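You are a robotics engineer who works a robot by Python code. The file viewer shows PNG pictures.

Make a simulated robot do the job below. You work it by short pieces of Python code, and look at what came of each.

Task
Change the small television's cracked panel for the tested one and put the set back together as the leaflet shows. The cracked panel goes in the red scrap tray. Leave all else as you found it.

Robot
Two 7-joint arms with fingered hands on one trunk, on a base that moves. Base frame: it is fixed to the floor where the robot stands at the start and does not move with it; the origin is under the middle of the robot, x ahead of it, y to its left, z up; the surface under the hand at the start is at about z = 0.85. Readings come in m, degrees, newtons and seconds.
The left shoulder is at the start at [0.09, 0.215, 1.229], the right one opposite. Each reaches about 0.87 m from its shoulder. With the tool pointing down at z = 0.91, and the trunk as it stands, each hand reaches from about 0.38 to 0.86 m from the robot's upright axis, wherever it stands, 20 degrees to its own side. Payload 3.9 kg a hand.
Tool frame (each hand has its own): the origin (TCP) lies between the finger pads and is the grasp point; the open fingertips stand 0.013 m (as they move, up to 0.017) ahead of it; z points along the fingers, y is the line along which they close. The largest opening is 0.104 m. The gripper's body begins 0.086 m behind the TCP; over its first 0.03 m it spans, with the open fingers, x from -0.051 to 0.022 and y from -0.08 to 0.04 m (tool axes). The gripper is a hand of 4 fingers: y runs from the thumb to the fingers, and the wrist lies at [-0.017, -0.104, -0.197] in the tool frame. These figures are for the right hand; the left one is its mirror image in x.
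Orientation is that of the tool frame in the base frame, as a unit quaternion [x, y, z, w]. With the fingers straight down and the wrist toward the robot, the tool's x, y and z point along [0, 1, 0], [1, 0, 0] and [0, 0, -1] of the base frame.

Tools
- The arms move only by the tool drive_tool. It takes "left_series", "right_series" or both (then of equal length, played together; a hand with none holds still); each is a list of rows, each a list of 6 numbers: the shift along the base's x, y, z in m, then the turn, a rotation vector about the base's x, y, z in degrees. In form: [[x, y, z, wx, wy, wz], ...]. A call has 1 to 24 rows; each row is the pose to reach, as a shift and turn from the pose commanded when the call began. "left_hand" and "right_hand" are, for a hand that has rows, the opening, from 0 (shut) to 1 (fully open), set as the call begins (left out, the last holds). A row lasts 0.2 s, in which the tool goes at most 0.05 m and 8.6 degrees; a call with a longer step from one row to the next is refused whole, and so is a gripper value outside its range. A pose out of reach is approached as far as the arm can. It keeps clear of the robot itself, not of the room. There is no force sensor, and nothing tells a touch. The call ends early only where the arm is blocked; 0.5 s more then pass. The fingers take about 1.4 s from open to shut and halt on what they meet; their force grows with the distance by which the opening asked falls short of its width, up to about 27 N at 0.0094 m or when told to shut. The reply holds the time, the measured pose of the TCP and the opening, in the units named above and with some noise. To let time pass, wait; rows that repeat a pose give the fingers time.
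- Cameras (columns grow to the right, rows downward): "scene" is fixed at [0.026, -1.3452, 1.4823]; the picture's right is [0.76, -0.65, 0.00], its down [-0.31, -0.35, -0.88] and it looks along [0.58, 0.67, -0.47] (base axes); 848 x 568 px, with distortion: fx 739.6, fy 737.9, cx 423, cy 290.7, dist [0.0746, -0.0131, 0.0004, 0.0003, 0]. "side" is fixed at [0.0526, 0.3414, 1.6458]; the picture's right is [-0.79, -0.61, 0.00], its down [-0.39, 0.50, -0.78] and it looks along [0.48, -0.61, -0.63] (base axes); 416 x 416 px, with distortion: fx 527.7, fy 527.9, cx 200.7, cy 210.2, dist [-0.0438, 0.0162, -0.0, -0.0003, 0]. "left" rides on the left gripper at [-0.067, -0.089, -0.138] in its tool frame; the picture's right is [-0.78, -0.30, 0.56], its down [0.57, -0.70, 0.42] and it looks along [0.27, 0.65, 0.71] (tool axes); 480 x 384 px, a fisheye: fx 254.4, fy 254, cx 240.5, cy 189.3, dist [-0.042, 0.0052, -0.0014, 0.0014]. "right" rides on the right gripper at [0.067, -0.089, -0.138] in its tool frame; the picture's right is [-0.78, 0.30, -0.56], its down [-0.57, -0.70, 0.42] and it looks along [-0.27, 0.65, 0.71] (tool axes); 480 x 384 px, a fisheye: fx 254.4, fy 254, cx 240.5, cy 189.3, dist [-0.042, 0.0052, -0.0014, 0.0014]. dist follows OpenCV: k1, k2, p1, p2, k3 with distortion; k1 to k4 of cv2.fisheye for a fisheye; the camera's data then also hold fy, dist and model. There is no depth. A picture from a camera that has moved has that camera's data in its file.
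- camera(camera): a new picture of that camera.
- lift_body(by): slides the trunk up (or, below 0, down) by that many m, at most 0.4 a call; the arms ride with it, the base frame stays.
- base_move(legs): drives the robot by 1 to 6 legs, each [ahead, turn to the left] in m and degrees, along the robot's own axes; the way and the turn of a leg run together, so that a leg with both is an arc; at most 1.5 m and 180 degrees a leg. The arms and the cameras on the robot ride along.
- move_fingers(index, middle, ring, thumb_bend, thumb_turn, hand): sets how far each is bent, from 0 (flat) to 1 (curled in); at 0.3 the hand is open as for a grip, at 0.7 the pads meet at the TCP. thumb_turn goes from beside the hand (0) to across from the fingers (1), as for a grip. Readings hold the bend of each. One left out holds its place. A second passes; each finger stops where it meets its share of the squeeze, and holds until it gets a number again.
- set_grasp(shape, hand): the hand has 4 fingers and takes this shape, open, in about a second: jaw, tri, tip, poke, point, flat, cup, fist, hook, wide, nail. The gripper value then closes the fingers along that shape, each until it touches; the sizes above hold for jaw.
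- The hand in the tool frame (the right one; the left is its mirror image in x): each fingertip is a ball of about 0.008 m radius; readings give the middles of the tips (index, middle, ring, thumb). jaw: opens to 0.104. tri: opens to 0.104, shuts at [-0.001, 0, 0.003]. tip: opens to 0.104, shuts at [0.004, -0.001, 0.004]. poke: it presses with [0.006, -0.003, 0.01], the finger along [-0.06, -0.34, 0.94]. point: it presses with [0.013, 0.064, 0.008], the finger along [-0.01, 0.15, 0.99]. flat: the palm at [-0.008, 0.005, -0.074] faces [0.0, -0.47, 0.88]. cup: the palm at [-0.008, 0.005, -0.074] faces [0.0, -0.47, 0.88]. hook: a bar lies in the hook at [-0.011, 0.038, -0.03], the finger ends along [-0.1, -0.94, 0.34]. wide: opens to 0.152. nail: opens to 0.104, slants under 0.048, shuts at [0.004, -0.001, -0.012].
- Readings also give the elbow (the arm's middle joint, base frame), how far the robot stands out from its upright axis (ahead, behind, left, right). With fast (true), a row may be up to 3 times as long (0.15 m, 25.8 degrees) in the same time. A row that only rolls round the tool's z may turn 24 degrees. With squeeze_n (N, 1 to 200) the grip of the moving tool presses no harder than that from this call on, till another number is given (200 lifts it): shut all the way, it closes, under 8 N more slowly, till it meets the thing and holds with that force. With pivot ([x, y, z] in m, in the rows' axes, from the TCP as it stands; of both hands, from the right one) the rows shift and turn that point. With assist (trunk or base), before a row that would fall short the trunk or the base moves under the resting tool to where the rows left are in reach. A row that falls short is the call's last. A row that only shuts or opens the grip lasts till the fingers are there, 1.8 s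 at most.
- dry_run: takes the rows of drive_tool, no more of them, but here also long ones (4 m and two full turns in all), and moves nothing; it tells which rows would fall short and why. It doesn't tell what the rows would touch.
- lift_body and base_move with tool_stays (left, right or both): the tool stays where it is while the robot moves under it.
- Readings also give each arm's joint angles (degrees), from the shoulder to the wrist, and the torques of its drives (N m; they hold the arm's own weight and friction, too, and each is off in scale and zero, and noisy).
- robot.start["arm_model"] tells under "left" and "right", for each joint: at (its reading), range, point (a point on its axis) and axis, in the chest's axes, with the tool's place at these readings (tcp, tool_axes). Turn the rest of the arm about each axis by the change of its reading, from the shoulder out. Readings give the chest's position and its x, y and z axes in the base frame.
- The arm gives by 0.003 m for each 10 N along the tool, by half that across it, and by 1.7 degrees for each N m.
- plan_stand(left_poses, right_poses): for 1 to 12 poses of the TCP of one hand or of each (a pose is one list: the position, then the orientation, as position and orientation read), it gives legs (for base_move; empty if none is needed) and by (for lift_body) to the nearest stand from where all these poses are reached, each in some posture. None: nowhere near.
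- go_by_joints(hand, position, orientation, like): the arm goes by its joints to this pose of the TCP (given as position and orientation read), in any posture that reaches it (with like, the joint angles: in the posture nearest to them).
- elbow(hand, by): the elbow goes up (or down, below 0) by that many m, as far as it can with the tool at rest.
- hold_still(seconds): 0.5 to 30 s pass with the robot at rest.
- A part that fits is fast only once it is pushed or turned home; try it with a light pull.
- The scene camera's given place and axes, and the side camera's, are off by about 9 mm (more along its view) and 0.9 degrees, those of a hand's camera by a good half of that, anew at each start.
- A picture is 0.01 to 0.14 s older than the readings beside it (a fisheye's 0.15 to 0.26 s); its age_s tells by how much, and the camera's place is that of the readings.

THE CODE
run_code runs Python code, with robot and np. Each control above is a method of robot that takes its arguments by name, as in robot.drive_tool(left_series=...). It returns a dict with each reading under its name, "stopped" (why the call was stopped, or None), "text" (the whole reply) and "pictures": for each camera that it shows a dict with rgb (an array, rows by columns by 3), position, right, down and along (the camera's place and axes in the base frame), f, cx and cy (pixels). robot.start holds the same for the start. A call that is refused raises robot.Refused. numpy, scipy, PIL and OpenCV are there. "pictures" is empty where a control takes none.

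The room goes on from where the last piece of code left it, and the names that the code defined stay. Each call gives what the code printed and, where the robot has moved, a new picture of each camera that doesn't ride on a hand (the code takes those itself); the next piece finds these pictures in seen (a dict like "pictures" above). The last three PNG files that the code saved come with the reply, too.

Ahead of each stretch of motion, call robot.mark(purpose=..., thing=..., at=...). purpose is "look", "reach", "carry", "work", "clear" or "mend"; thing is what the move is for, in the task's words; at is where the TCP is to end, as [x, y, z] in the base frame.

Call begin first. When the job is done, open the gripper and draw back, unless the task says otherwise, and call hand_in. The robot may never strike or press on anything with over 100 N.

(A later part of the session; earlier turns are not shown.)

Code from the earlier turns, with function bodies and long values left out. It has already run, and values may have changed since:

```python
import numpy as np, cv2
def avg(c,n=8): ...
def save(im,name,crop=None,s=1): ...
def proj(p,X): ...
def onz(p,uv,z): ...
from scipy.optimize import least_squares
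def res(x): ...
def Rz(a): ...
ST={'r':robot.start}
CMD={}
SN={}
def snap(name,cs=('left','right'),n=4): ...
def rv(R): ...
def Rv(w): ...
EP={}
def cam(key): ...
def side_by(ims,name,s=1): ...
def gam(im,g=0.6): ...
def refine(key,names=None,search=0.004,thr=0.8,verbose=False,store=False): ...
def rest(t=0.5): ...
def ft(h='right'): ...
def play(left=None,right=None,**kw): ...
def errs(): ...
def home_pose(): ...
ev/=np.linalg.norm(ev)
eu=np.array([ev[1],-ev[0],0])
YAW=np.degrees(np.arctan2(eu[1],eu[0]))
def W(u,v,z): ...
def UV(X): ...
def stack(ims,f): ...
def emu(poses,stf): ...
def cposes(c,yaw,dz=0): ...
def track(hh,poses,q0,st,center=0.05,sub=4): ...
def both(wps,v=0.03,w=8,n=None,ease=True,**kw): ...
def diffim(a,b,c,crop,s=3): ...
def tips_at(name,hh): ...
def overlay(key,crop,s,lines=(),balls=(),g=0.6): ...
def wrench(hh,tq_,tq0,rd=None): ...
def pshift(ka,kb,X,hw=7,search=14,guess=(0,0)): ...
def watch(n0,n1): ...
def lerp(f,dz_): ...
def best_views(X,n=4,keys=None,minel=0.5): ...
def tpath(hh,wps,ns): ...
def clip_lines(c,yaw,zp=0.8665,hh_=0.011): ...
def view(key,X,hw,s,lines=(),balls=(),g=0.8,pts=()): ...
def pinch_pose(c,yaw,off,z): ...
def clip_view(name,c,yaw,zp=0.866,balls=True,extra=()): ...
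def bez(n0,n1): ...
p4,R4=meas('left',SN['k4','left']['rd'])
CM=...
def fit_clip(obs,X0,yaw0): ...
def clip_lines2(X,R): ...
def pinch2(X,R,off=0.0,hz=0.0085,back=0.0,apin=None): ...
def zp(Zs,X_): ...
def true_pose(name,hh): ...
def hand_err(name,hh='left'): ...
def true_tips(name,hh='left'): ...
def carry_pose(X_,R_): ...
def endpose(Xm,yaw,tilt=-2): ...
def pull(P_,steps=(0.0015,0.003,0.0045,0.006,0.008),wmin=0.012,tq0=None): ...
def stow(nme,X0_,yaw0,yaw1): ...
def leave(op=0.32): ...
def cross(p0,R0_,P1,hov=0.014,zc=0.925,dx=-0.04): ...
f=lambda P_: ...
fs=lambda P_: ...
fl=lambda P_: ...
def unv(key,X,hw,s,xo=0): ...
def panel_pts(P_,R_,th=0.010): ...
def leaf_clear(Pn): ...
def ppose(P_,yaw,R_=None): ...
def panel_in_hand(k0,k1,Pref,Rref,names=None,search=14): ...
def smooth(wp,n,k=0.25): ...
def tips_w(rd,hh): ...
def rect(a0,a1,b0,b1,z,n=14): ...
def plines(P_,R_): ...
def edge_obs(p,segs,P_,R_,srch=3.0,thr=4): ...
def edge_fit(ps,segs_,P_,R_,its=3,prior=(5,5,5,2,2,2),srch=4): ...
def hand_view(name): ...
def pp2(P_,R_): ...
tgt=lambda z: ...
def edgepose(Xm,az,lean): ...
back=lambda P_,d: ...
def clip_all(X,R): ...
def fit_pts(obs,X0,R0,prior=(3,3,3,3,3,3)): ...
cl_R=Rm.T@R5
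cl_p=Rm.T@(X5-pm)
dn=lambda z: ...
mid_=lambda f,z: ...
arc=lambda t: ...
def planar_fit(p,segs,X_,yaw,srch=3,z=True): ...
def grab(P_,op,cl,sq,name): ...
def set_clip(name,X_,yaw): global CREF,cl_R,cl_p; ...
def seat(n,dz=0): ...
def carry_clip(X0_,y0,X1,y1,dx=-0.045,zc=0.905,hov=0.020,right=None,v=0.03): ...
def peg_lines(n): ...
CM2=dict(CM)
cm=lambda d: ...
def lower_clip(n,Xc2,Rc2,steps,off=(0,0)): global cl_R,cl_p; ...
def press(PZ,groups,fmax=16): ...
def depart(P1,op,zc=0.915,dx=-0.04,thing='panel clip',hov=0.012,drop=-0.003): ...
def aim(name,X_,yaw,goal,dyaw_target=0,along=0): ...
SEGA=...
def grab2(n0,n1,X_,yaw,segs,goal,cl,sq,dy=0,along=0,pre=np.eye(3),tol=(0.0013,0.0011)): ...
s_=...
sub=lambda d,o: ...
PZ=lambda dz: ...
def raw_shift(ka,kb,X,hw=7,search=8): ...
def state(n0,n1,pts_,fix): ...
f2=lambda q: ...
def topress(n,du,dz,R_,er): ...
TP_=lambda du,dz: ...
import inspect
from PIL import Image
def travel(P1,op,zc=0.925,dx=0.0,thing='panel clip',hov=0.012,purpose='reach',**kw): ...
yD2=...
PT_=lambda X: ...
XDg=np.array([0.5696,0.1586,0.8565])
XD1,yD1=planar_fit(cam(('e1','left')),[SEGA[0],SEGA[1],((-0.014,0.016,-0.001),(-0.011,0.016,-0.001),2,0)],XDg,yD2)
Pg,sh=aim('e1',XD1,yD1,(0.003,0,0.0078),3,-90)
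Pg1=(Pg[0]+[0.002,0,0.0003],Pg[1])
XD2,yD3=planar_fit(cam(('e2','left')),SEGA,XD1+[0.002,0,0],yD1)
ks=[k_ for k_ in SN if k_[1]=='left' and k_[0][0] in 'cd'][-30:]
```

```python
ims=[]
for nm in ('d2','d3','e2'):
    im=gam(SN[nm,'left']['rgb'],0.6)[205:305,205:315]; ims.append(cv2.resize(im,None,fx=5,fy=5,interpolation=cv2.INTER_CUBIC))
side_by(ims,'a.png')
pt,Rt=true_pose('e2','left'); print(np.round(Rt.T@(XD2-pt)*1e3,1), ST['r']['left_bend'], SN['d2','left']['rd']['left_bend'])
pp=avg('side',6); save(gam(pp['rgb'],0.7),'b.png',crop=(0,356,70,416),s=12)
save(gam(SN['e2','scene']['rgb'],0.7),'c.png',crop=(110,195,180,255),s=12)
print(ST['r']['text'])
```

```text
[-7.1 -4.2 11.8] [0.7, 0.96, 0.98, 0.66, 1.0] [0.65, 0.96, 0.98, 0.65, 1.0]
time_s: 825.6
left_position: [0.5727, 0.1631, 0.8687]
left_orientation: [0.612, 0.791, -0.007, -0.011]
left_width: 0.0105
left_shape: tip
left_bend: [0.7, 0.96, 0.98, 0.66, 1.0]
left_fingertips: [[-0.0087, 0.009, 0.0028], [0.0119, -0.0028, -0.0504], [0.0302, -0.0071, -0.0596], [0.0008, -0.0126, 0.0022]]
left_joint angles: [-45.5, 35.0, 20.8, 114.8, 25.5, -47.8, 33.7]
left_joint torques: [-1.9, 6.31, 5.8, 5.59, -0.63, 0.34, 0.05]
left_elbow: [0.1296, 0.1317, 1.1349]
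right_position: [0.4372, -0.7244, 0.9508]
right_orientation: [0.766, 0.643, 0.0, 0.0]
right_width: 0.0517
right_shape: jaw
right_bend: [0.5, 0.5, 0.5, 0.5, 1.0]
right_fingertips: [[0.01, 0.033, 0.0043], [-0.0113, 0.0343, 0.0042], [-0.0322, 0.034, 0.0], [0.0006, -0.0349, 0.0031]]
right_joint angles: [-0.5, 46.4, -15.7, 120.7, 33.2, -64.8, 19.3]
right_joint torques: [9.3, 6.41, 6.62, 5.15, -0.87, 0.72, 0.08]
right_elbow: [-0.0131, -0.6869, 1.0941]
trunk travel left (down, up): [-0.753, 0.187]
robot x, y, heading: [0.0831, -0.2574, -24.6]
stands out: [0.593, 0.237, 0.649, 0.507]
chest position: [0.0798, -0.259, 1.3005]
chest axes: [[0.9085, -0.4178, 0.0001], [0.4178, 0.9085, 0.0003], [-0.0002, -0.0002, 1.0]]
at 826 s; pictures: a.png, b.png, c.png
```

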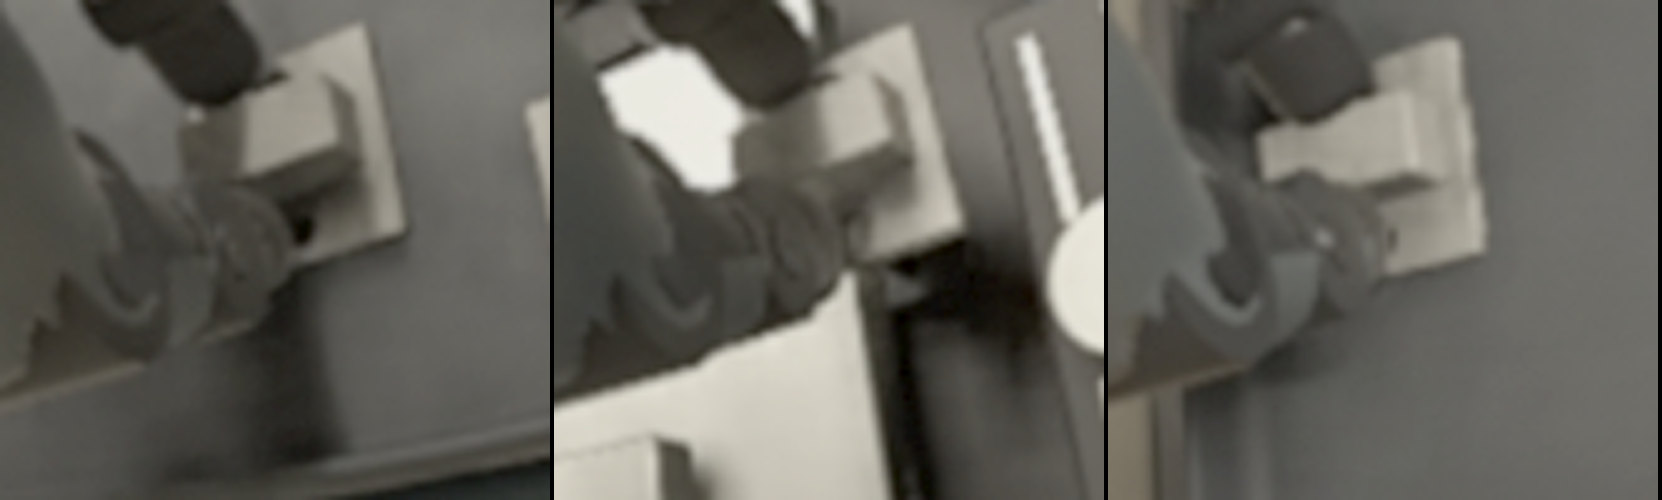

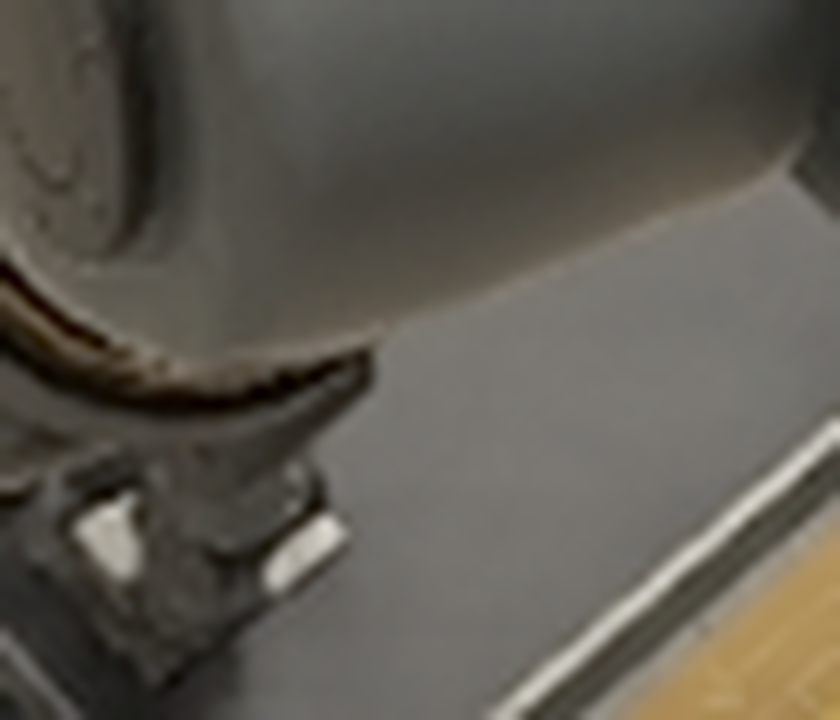

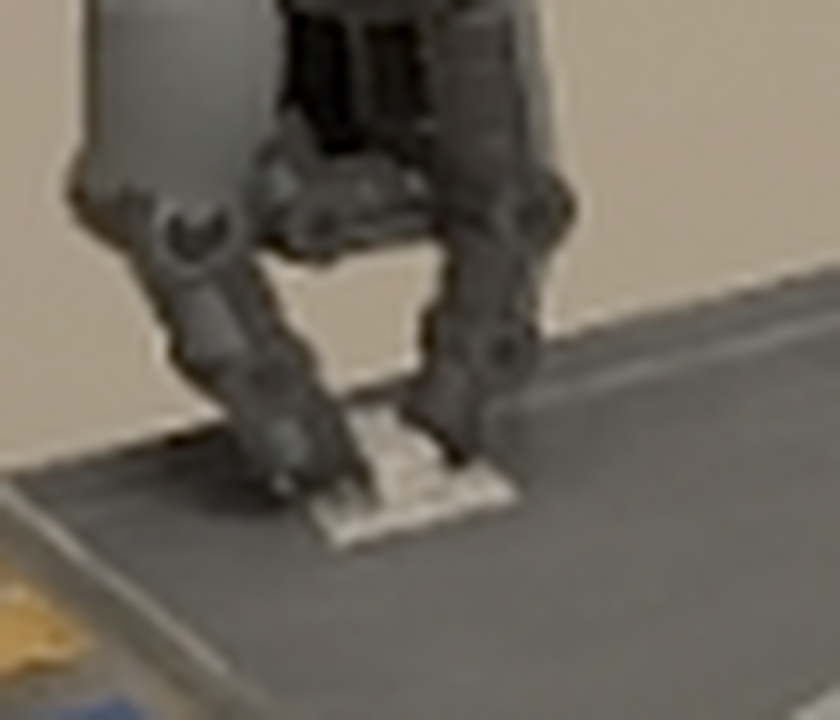

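```python
pc,Rc=CMD['left']; Pg2=(pc+[0.0008,-0.002,-0.0028],Rc)
robot.mark(purpose='reach',thing='panel clip',at=[float(v) for v in Pg2[0]])
play(left=[(pc,Rc)],lh=0.16,quiet=True); ft('left')
TQL=ST['r']['left_joint torques']
play(left=[Pg2,Pg2],quiet=True); ft('left'); print(wrench('left',ST['r']['left_joint torques'],TQL))
play(left=[Pg2],lh=0.02,squeeze_n=9,quiet=True); rest(); errs(); ft('left'); print(wrench('left',ST['r']['left_joint torques'],TQL))
snap('e3',cs=('left','scene'),n=4); EP['e3','left']=EP['e2','left'].copy(); refine(('e3','left'),verbose=True)
XD3,yD4=planar_fit(cam(('e3','left')),SEGA,XD2,yD3)
print(np.round((true_tips('e3')[[0,3]]-XD3)@Rz(yD4)*1e3,1).tolist())
ims=[]
for nm in ('d2','e2','e3'):
    im=gam(SN[nm,'left']['rgb'],0.6)[205:305,205:315]; ims.append(cv2.resize(im,None,fx=5,fy=5,interpolation=cv2.INTER_CUBIC))
side_by(ims,'a.png')
save(gam(SN['e3','scene']['rgb'],0.7),'c.png',crop=(110,195,180,255),s=12)
```

```text
[[-8.6, 10.1, 2.3], [11.9, -2.8, -50.4], [30.2, -7.1, -59.6], [1.2, -14.7, 2.7]] [0.69, 0.96, 0.98, 0.64, 1.0] 0.0164
[[-8.6, 10.1, 2.3], [11.9, -2.8, -50.4], [30.2, -7.1, -59.6], [1.2, -14.7, 2.7]] [0.7, 0.96, 0.98, 0.64, 1.0] 0.0156
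[-0.5 -2.6 -2.1]
left err [-0.2  0.5  1.8] rot [ 0.2 -0.7  0. ] w 0.0101  right err [-3.3  0.5  1. ] rot [-0.  -0.2  0. ] w 0.0517  
[[-7.8, 10.3, 3.0], [11.3, -2.5, -55.2], [29.3, -7.3, -62.4], [1.1, -14.0, 2.8]] [0.7, 0.99, 1.0, 0.67, 1.0] 0.0101
[ 1.6 -1.3 -5.3]
('e3', 'left') 4 [ 0.   1.4 -0.5] [0.05 0.1  0.01] med 0.21
16 clip [0.5706 0.158  0.8565] yaw 85.9 med 0.16
[[0.9, -13.3, 8.0], [1.6, 12.5, 8.8]]
at 829 s; pictures: scene, side, a.png, c.png
```

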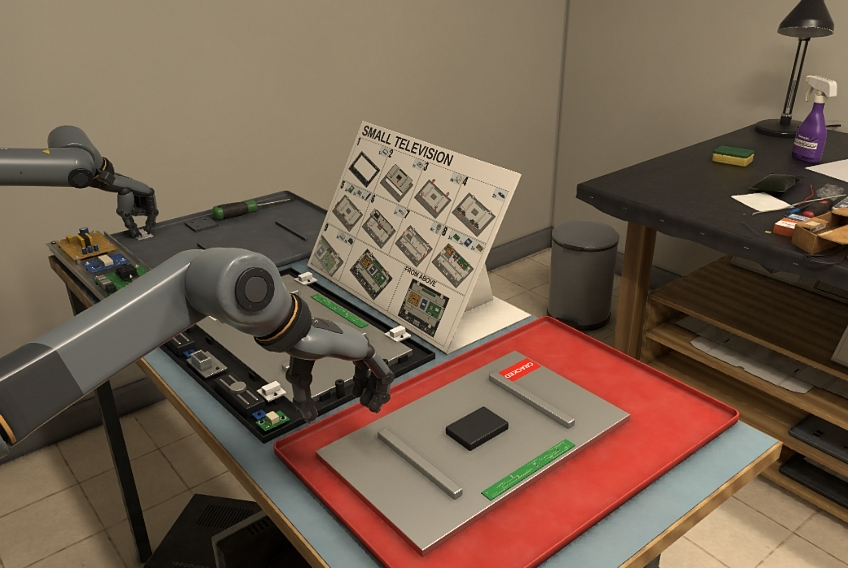

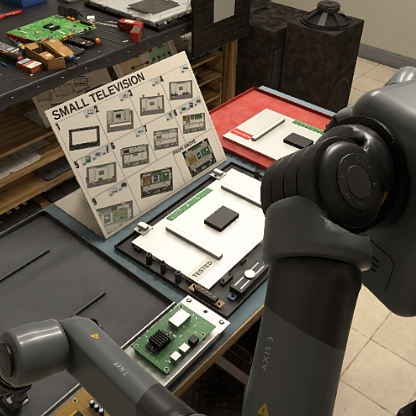

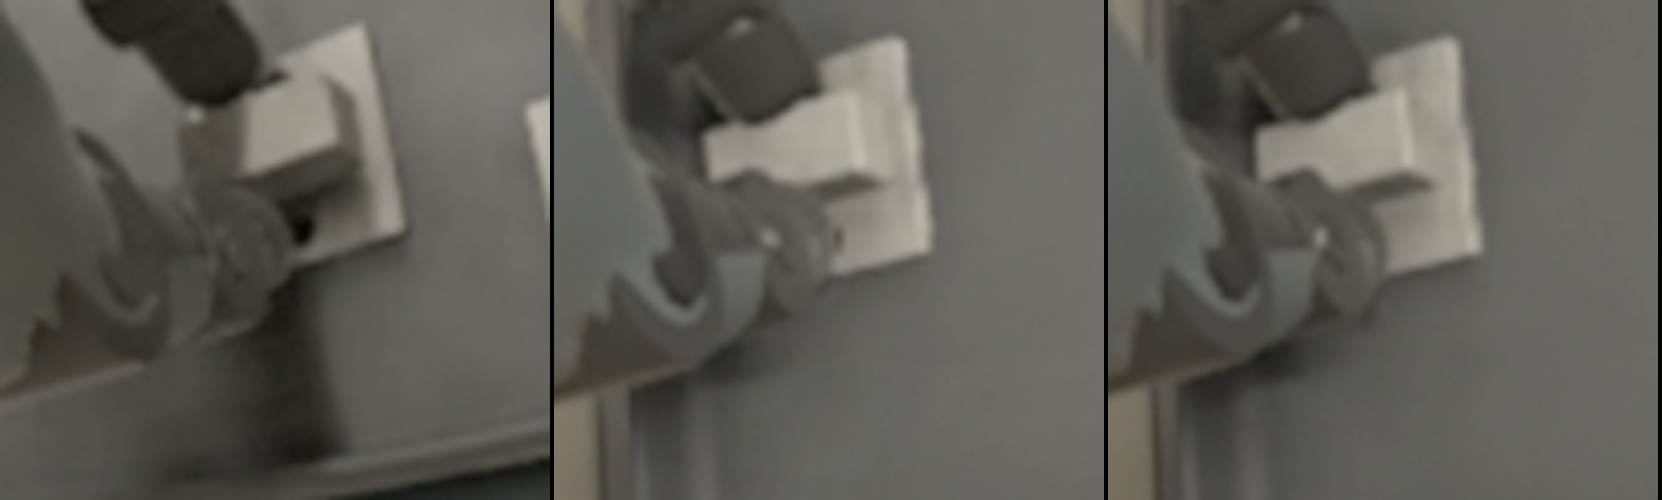

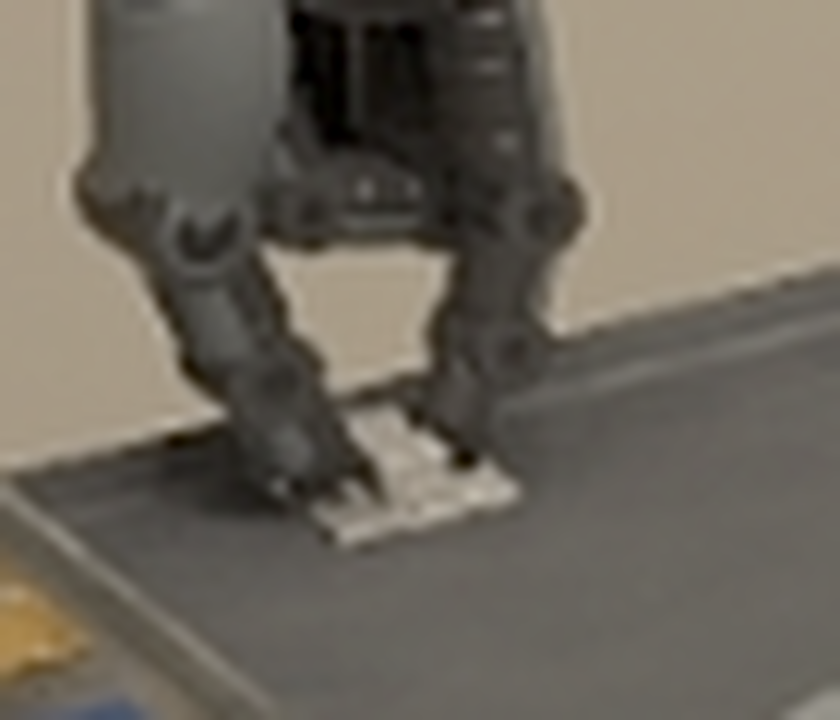

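```python
set_clip('e3',XD3,yD4); print(np.round(cl_p*1e3,1))
XS=seat('LN')+0.0012*eu+0.0012*ev
Sx=carry_clip(XD3,yD4,XS,YAW,dx=0.045,zc=0.905,hov=0.020)
if Sx:
    print(np.round([s_[0] for s_ in Sx],3)[::3])
    robot.mark(purpose='carry',thing='panel clip',at=[float(v) for v in carry_pose(XS,Rz(YAW))[0]])
    play(left=Sx,quiet=True); rest(); errs(); ft('left')
    snap('e4',cs=('left','scene'),n=4); refine(('e4','left'),verbose=True)
    pt,Rt=true_pose('e4','left'); Xc4=pt+Rt@cl_p; Rc4=Rt@cl_R
    print(np.round(UV(Xc4),4),np.round(rv(Rc4@Rz(YAW).T),1))
    save(gam(SN['e4','left']['rgb'],0.8),'b.png',s=2)
    ims=[cv2.resize(gam(SN[nm,'left']['rgb'],0.6)[205:305,205:315],None,fx=5,fy=5,interpolation=cv2.INTER_CUBIC) for nm in ('e3','e4')]
    side_by(ims,'a.png')
```

```text
[-4.5 -2.5 11.3]
22 leaflet 0.179 every row is in reach
 step 0.033
[[ 0.572  0.163  0.87 ]
 [ 0.574  0.132  0.915]
 [ 0.576  0.058  0.92 ]
 [ 0.572 -0.019  0.92 ]
 [ 0.552 -0.097  0.92 ]
 [ 0.518 -0.175  0.919]
 [ 0.474 -0.256  0.913]
 [ 0.463 -0.273  0.897]]
left err [ 1.2  0.5 -1.2] rot [-0.4  0.   0. ] w 0.0104  right err [-2.6  0.7  0.8] rot [0. 0. 0.] w 0.0517  
[[-7.9, 9.9, 3.2], [10.1, -2.3, -56.9], [30.3, -4.3, -63.8], [0.6, -13.0, 2.4]] [0.7, 1.0, 1.0, 0.67, 1.0] 0.0104
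('e4', 'left') 20 [ 0.5  1.1 -0.1] [ 0.04  0.01 -0.2 ] med 0.22
[-0.1136  0.1376  0.8846] [-0.4  0.  -0.2]
at 834 s; pictures: scene, side, b.png, a.png
```

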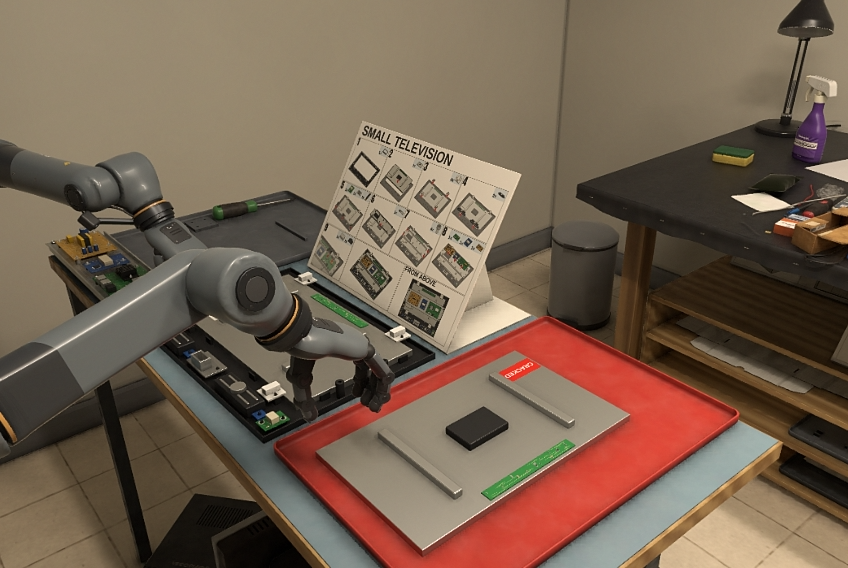

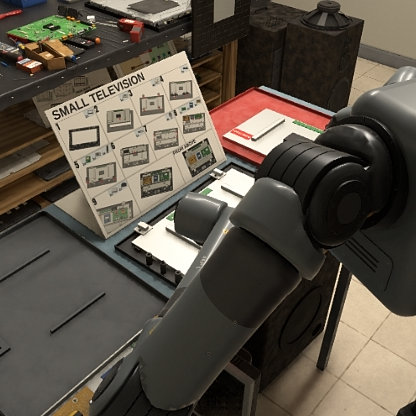

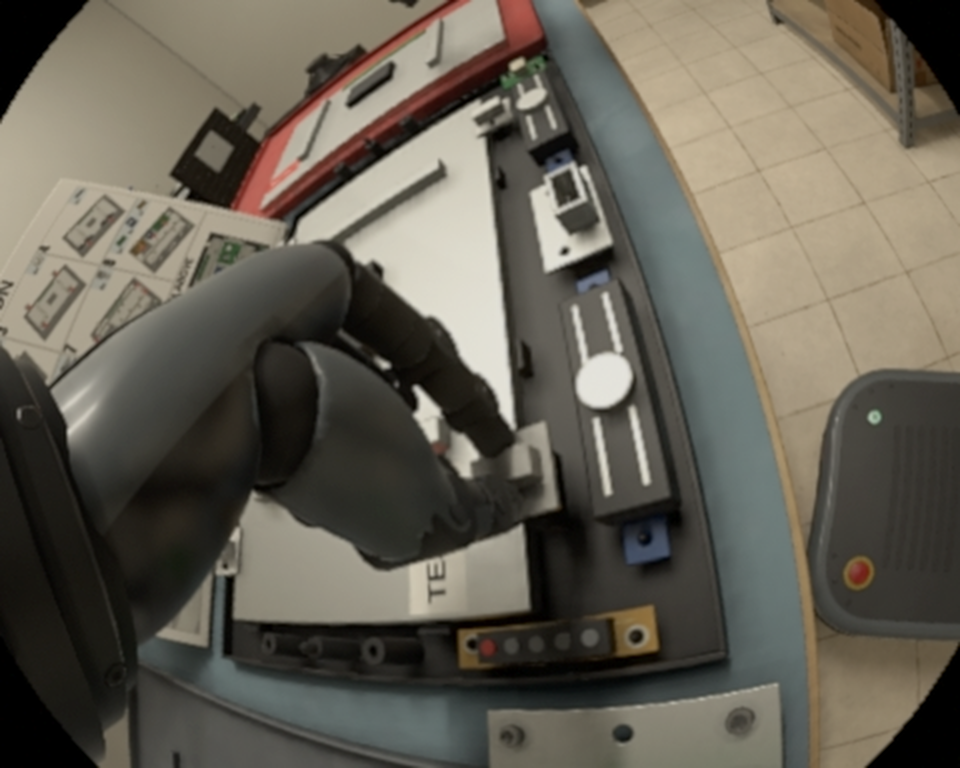

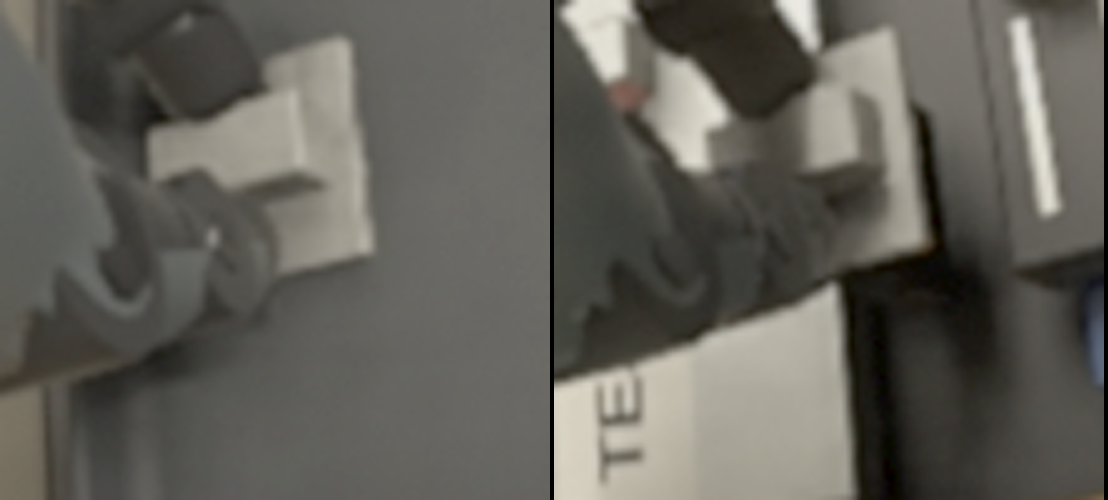

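```python
Xc4b,y4=planar_fit(cam(('e4','left')),SEGA,Xc4,YAW-0.2)
print(np.round(UV(Xc4b),4), np.round((true_tips('e4')[[0,3]]-Xc4b)@Rz(y4)*1e3,1).tolist())
Image.fromarray(view(('e4','left'),Xc4b,45,9,lines=clip_lines(Xc4b,y4,Xc4b[2],0.0102)+peg_lines('LN'),g=0.55)).save('a.png')
```

```text
16 clip [ 0.4587 -0.2715  0.8846] yaw 0.6 med 0.12
[-0.1145  0.1365  0.8846] [[1.1, -11.9, 7.9], [2.9, 12.5, 9.1]]
at 834 s; pictures: a.png
```

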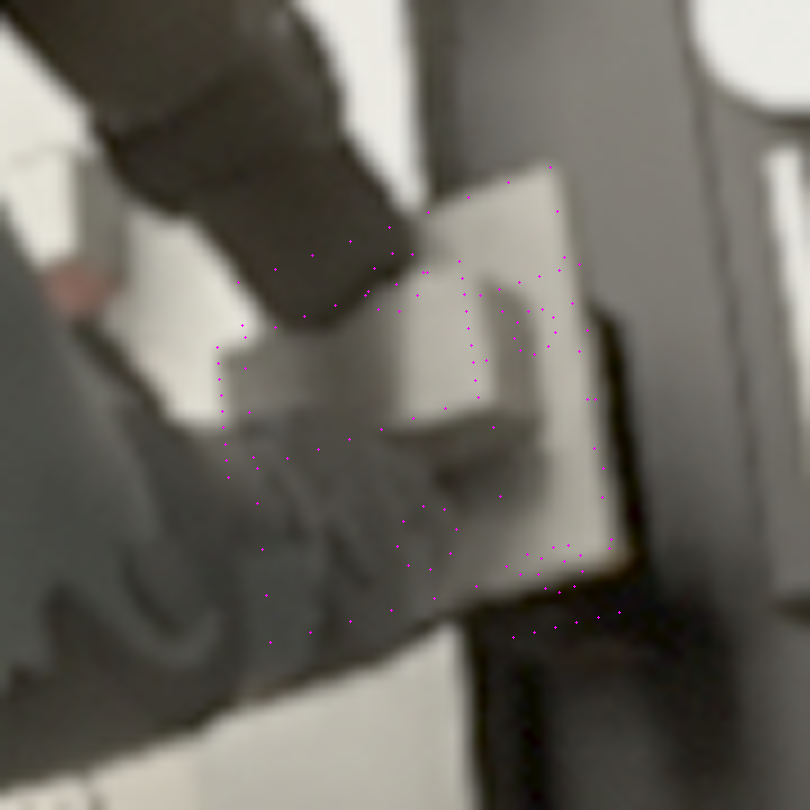

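```python
snap('e4',cs=('left',),n=12); refine(('e4','left'),verbose=True)
def stretch(im,lo,hi): return (np.clip((im.astype(float)-lo)/(hi-lo),0,1)**0.8*255).astype(np.uint8)
ims=[]
for nm in ('e3','e4'):
    im=SN[nm,'left']['rgb'][205:275,225:295]; ims.append(cv2.resize(stretch(im,im.min(),np.percentile(im,97) if nm=='e3' else 175),None,fx=11,fy=11,interpolation=cv2.INTER_CUBIC))
side_by(ims,'a.png')
print(CM if 'CM' in globals() else '',CM2)
```

```text
('e4', 'left') 21 [ 0.4  1.  -0.1] [ 0.07 -0.02 -0.19] med 0.17
{'p+-': (0.015, -0.016, 0), 'p--': (-0.015, -0.016, 0), 'p-+': (-0.015, 0.016, 0), 'p++': (0.015, 0.016, 0), 'h+-': (0.011, -0.0058, 0.011), 'h--': (-0.011, -0.0058, 0.011), 'h-+': (-0.011, 0.0058, 0.011), 'h++': (0.011, 0.0058, 0.011), 'o-': (0, -0.011, 0), 'o+': (0, 0.011, 0), 'b+-': (0.011, -0.0058, 0), 'b--': (-0.011, -0.0058, 0), 'b-+': (-0.011, 0.0058, 0), 'b++': (0.011, 0.0058, 0)} {'p+-': (0.015, -0.016, 0), 'p--': (-0.015, -0.016, 0), 'p-+': (-0.015, 0.016, 0), 'p++': (0.015, 0.016, 0), 'h+-': (0.0118, -0.006, 0.0102), 'h--': (-0.0118, -0.006, 0.0102), 'h-+': (-0.0118, 0.006, 0.0102), 'h++': (0.0118, 0.006, 0.0102), 'o-': (0, -0.011, 0), 'o+': (0, 0.011, 0), 'b+-': (0.011, -0.0058, 0), 'b--': (-0.011, -0.0058, 0), 'b-+': (-0.011, 0.0058, 0), 'b++': (0.011, 0.0058, 0)}
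at 834 s; pictures: a.png
```

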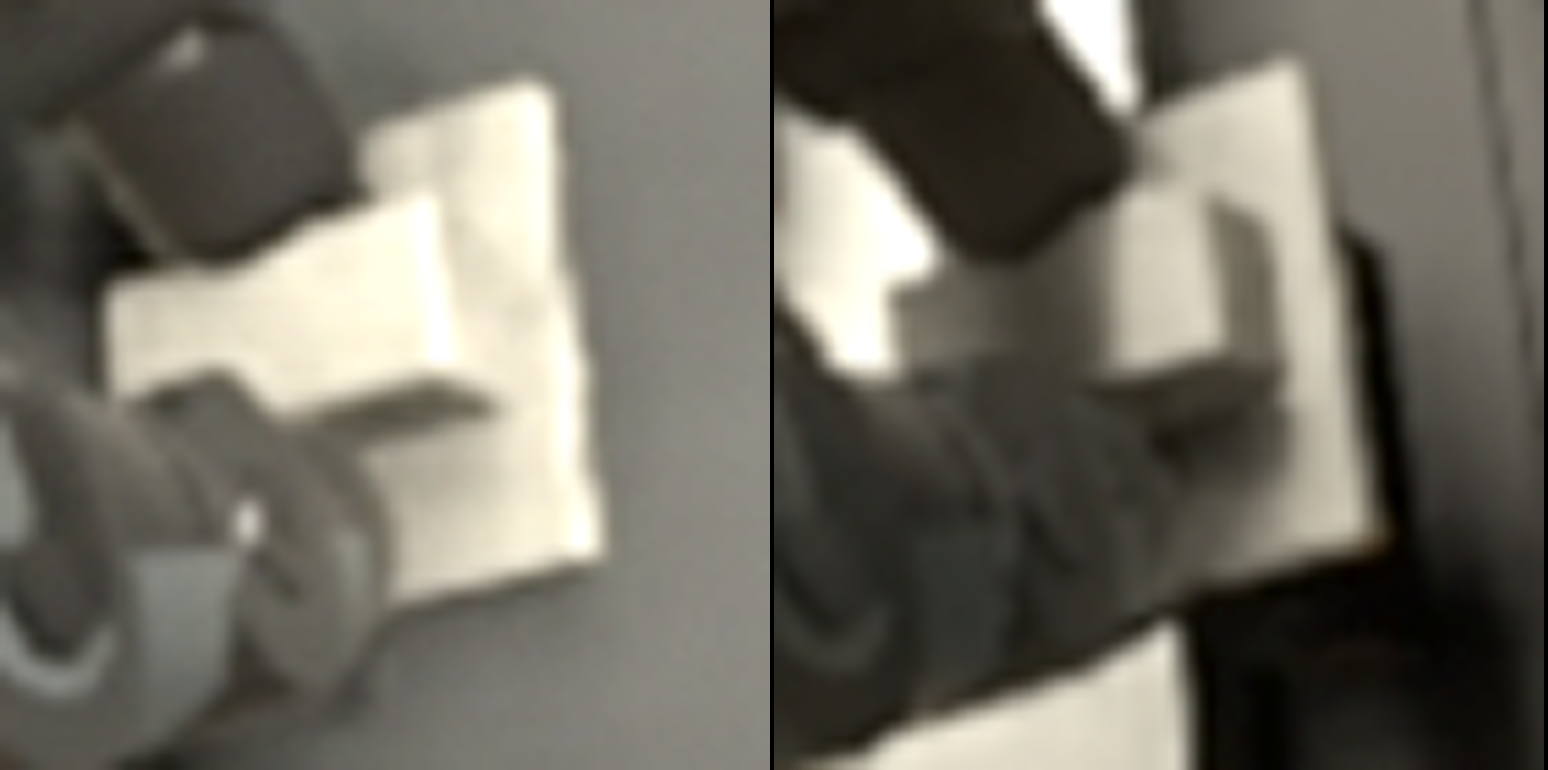

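```python
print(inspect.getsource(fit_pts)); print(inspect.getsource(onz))
px=lambda P_:(np.array(P_,float)+0.5)/11-0.5+[225,205]
A3=[((545,75),0),((590,552),0),((432,195),0.0102),((450,373),0.0102),((500,408),0),((107,288),0.0102),((375,130),0),((400,602),0)]
A4=[(526,57),(601,535),(431,185),(454,355),(509,395),(116,288)]
Mdl=[Rz(yD4).T@(onz(cam(('e3','left')),px(u_),0.8565+z_)-XD3) for u_,z_ in A3]
print(np.round(np.array(Mdl)*1e3,1))
p4=cam(('e4','left')); pt,Rt=true_pose('e4','left'); Xc4=pt+Rt@cl_p; Rc4=Rt@cl_R
def res(x): return np.r_[((proj(p4,np.array([Xc4+x[:3]*1e-3+Rv(x[3:])@Rc4@m_ for m_ in Mdl[:6]]))-np.array([px(u_) for u_ in A4]))/0.4).ravel(),x/[2,2,1,3,3,5]]
s_=least_squares(res,np.zeros(6)); print(np.round(s_.x,2),np.round(s_.fun*0.4,2))
Xc4c=Xc4+s_.x[:3]*1e-3; Rc4c=Rv(s_.x[3:])@Rc4
print(np.round(UV(Xc4c),4),np.round(rv(Rc4c@Rz(YAW).T),1))
```

```text
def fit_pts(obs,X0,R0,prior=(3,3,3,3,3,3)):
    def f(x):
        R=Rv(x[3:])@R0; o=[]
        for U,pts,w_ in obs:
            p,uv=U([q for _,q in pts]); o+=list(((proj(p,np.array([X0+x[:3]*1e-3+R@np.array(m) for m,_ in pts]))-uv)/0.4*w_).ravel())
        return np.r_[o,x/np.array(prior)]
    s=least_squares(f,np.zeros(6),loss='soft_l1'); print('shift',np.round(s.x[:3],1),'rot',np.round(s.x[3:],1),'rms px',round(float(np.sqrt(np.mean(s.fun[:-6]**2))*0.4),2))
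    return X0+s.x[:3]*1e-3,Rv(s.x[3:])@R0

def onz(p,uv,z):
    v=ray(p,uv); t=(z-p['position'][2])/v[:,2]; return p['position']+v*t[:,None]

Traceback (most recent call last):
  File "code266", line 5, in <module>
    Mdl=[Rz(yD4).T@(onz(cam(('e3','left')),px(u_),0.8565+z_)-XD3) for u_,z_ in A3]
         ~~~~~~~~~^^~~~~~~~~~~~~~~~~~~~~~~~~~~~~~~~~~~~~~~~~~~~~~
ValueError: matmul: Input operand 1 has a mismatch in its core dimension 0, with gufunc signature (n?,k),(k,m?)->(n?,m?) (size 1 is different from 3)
at 834 s; pictures: none, as the robot has not moved
```

```python
Mdl=[Rz(yD4).T@(onz(cam(('e3','left')),px(u_),0.8565+z_)[0]-XD3) for u_,z_ in A3]
print(np.round(np.array(Mdl)*1e3,1))
p4=cam(('e4','left')); pt,Rt=true_pose('e4','left'); Xc4=pt+Rt@cl_p; Rc4=Rt@cl_R
def res(x): return np.r_[((proj(p4,np.array([Xc4+x[:3]*1e-3+Rv(x[3:])@Rc4@m_ for m_ in Mdl[:6]]))-np.array([px(u_) for u_ in A4]))/0.4).ravel(),x/[2,2,1,3,3,5]]
s_=least_squares(res,np.zeros(6)); print(np.round(s_.x,2),np.round(s_.fun*0.4,2))
Xc4c=Xc4+s_.x[:3]*1e-3; Rc4c=Rv(s_.x[3:])@Rc4
print(np.round(UV(Xc4c),4),np.round(rv(Rc4c@Rz(YAW).T),1))
# the original clip on this seat, for reference
for kk in (('k1','left'),('k2','left')):
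    print(kk,np.round(SN[kk]['rd']['left_position'],4),np.round(EP.get(kk,np.zeros(6))[:3]*1e3,1))
ims=[view(kk,seat('LN'),45,6,lines=clip_lines(seat('LN')+0.0012*(eu+ev),YAW,0.866,0.0102),g=0.6) for kk in (('k1','left'),('k2','left'))]
side_by(ims,'a.png')
```

```text
[[-15.5 -16.    0. ]
 [-14.8  16.1   0. ]
 [-11.7  -5.3  10.2]
 [-11.7   6.3  10.2]
 [ -9.8   5.4   0. ]
 [ 12.3  -5.6  10.2]
 [ -2.7 -16.    0. ]
 [ -1.6  16.4   0. ]]
[-1.49 -1.11 -0.97 -1.09  1.    1.98] [ 0.86  0.15  0.17 -0.32 -0.23 -0.22  0.07  0.36 -0.26 -0.24 -0.7   0.27
 -0.3  -0.22 -0.39 -0.14  0.13  0.16]
[-0.1151  0.1365  0.8836] [-1.4  1.   1.8]
('k1', 'left') [ 0.4598 -0.2759  0.9714] [ 0.1  0.4 -0. ]
('k2', 'left') [ 0.4658 -0.2733  0.9032] [-0.   0.2 -0.7]
at 834 s; pictures: a.png
```

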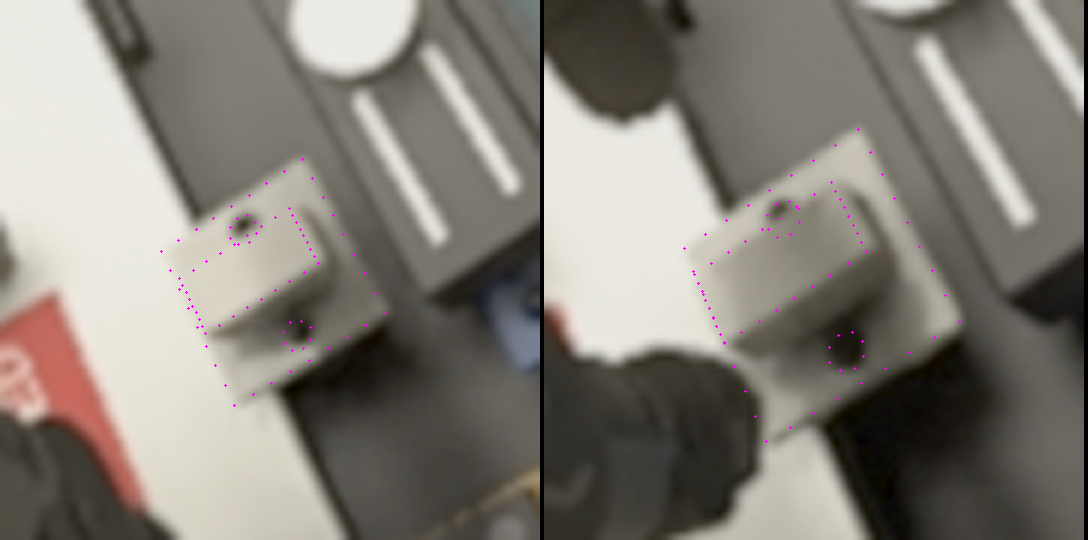

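```python
robot.mark(purpose='carry',thing='panel clip',at=[float(v) for v in CMD['left'][0]-[0,0,0.018]])
Rc4d=Rv([-0.7,0.5,2.0])@Rz(YAW)
PZ,r=lower_clip('LN',Xc4c+[0.0002,0,0.0003],Rc4d,[0.012,0.0075],off=(0.0012,0.0012)); rest(); errs(); ft('left')
snap('e5',cs=('left',),n=8); EP['e5','left']=EP['e4','left'].copy(); refine(('e5','left'),verbose=True)
pt4,Rt4=true_pose('e4','left'); pt,Rt=true_pose('e5','left'); Xc5=pt+Rt@Rt4.T@(Xc4c-pt4); Rc5=Rt@Rt4.T@Rc4d
print(np.round(UV(Xc5),4),np.round(rv(Rc5@Rz(YAW).T),1))
Xc5b,y5=planar_fit(cam(('e5','left')),SEGA,Xc5,YAW); print(np.round(UV(Xc5b),4))
Image.fromarray(view(('e5','left'),Xc5,45,9,lines=clip_lines2(Xc5,Rc5)+peg_lines('LN'),g=0.55)).save('a.png')
TQL=ST['r']['left_joint torques']
```

```text
left err [0.5 0.9 0.4] rot [-0.3 -0.   0.1] w 0.0105  right err [-2.6  0.7  0.8] rot [0. 0. 0.] w 0.0517  
[[-7.9, 9.9, 3.2], [10.1, -2.3, -56.9], [30.3, -4.3, -63.8], [0.6, -13.0, 2.4]] [0.7, 1.0, 1.0, 0.67, 1.0] 0.0105
('e5', 'left') 17 [ 0.9  0.7 -1.1] [ 0.1   0.07 -0.37] med 0.28
[-0.1158  0.1361  0.8736] [ 0.1  0.  -0.2]
16 clip [ 0.4586 -0.2728  0.8736] yaw -2.1 med 0.11
[-0.1146  0.1352  0.8736]
at 836 s; pictures: scene, side, a.png
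```

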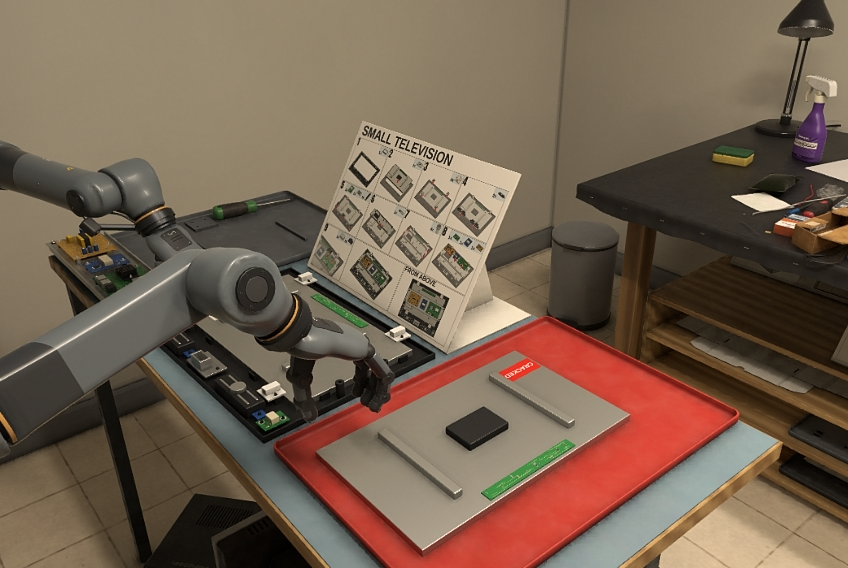

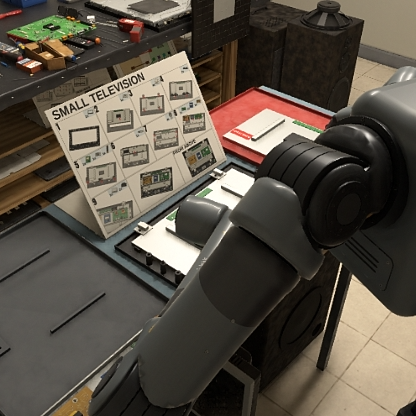

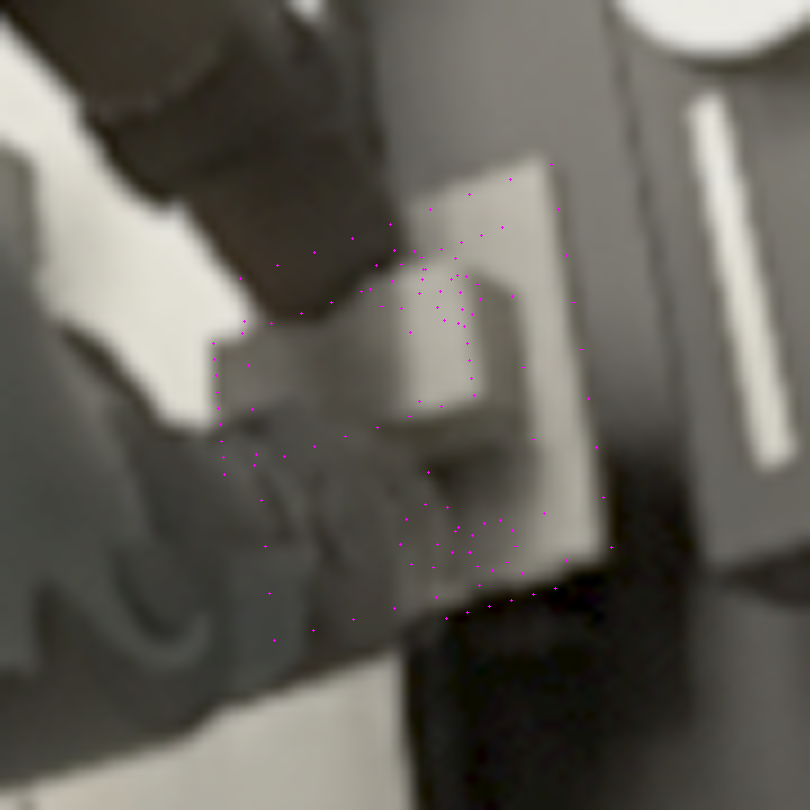

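```python
PZ2=lambda dz:(PZ(dz)[0]+0.0004*ev+0.0002*eu,PZ(dz)[1])
press(PZ2,[[0.005,0.003],[0.0012],[-0.0005],[-0.002]],fmax=6.5); rest()
snap('e6',cs=('left',),n=8); EP['e6','left']=EP['e5','left'].copy(); refine(('e6','left'),verbose=True); errs()
pt,Rt=true_pose('e6','left'); Xc6=pt+Rt@Rt4.T@(Xc4c-pt4); Rc6=Rt@Rt4.T@Rc4d
print(np.round(UV(Xc6),4),np.round(rv(Rc6@Rz(YAW).T),1))
XSL=seat('LN')+0.0012*(eu+ev)
Xc6b,y6=planar_fit(cam(('e6','left')),SEGA,XSL,YAW); print(np.round(UV(Xc6b),4))
Image.fromarray(view(('e6','left'),XSL,45,9,lines=clip_lines2(XSL,Rz(YAW)),g=0.55)).save('a.png')
```

```text
0.003 err [ 0.9 -0.3  0.1] [-0.2 -0.3 -3. ] w 0.0111 [[-7.9, 9.9, 3.2], [0.6, -13.0, 2.4]]
   0.0012 err [0.6 0.1 1.7] [-0.2 -3.5 -7.8] w 0.0116 [[-7.9, 9.9, 3.2], [0.6, -13.0, 2.4]]
('e6', 'left') 17 [-0.  -0.  -0.5] [ 0.08 -0.05 -0.29] med 0.14
left err [0.5 0.1 1.7] rot [-0.4 -0.   0.1] w 0.0116  right err [-2.7  0.8  0.9] rot [0. 0. 0.] w 0.0517  
[-0.1162  0.135   0.8694] [-0.  -0.1 -0.1]
13 clip [ 0.4602 -0.2722  0.866 ] yaw -2.5 med 0.1
[-0.113   0.1358  0.866 ]
at 837 s; pictures: scene, side, a.png
```

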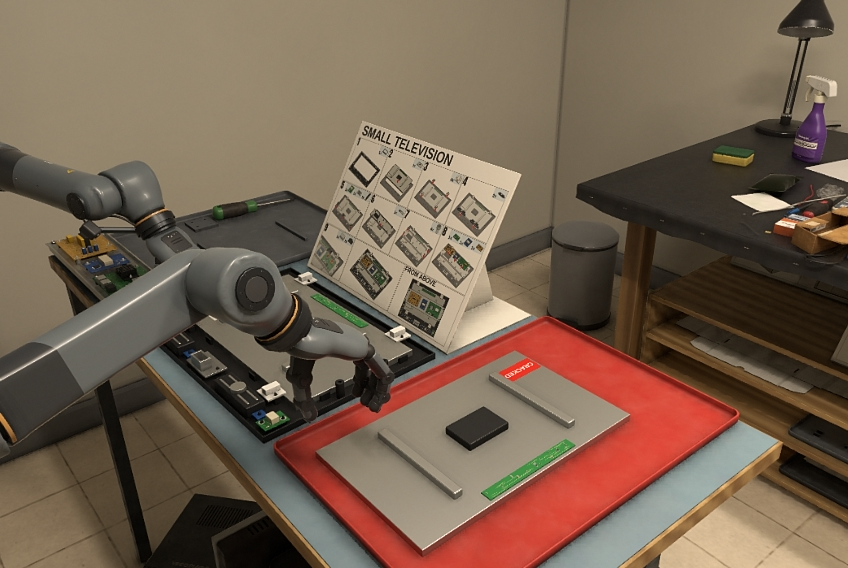

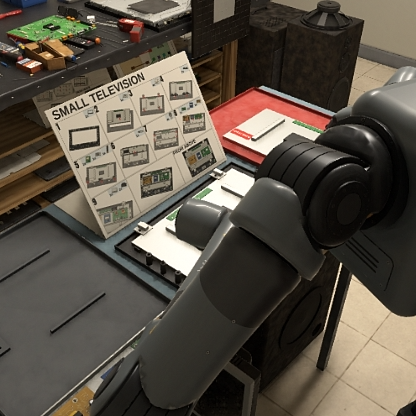

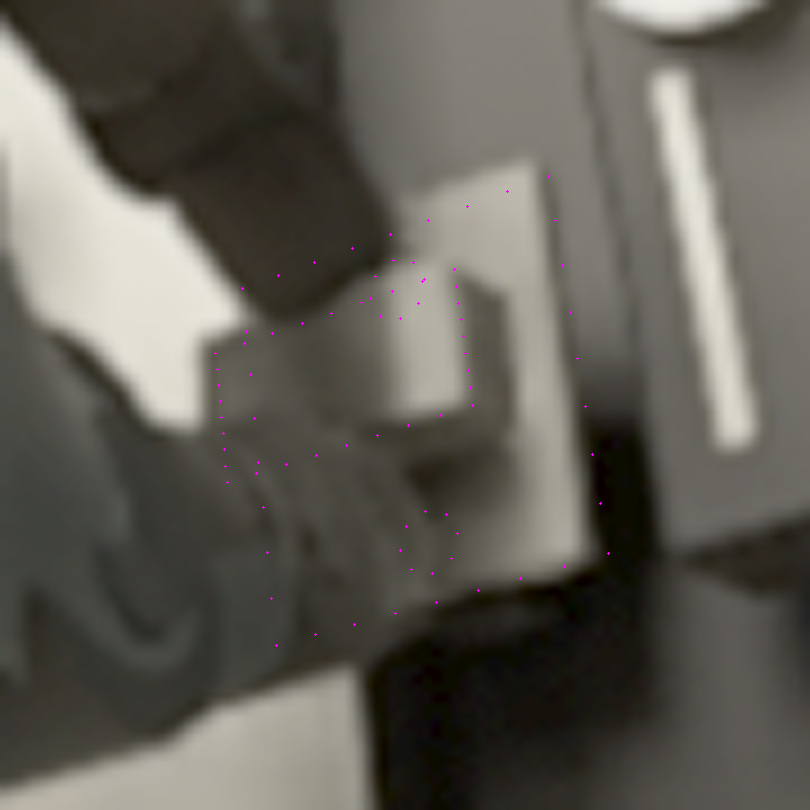

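```python
robot.mark(purpose='clear',thing='panel clip',at=[float(v) for v in PZ2(0.016)[0]])
play(left=[PZ2(0.0026)],lh=0.2,quiet=True); ft('left')
play(left=[PZ2(0.008),PZ2(0.0155)],quiet=True); rest(); errs()
snap('e7',cs=('left',),n=8); EP['e7','left']=EP['e5','left'].copy(); refine(('e7','left'),verbose=True)
Xc7,y7=planar_fit(cam(('e7','left')),SEGA,XSL,YAW); print(np.round(UV(Xc7),4))
print(np.round((true_tips('e7')[[0,3]]-XSL)@Rz(YAW)*1e3,1).tolist())
Image.fromarray(view(('e7','left'),XSL,45,9,lines=clip_lines2(XSL,Rz(YAW)),g=0.55)).save('a.png')
```

```text
[[-7.3, 15.1, 2.5], [10.9, -2.9, -48.6], [29.9, -5.3, -56.5], [0.0, -17.0, 3.1]] [0.65, 0.95, 0.97, 0.64, 1.0] 0.0183
left err [-1.3  0.2 -0.9] rot [-0.3 -0.   0.1] w 0.0224  right err [-2.6  0.7  0.9] rot [0. 0. 0.] w 0.0517  
('e7', 'left') 20 [-0.8  0.3 -0.9] [ 0.    0.   -0.29] med 0.19
16 clip [ 0.4587 -0.2723  0.866 ] yaw -0.2 med 0.1
[-0.1145  0.1356  0.866 ]
[[-0.4, -20.3, 22.5], [-2.5, 18.0, 24.4]]
at 839 s; pictures: scene, side, a.png
```

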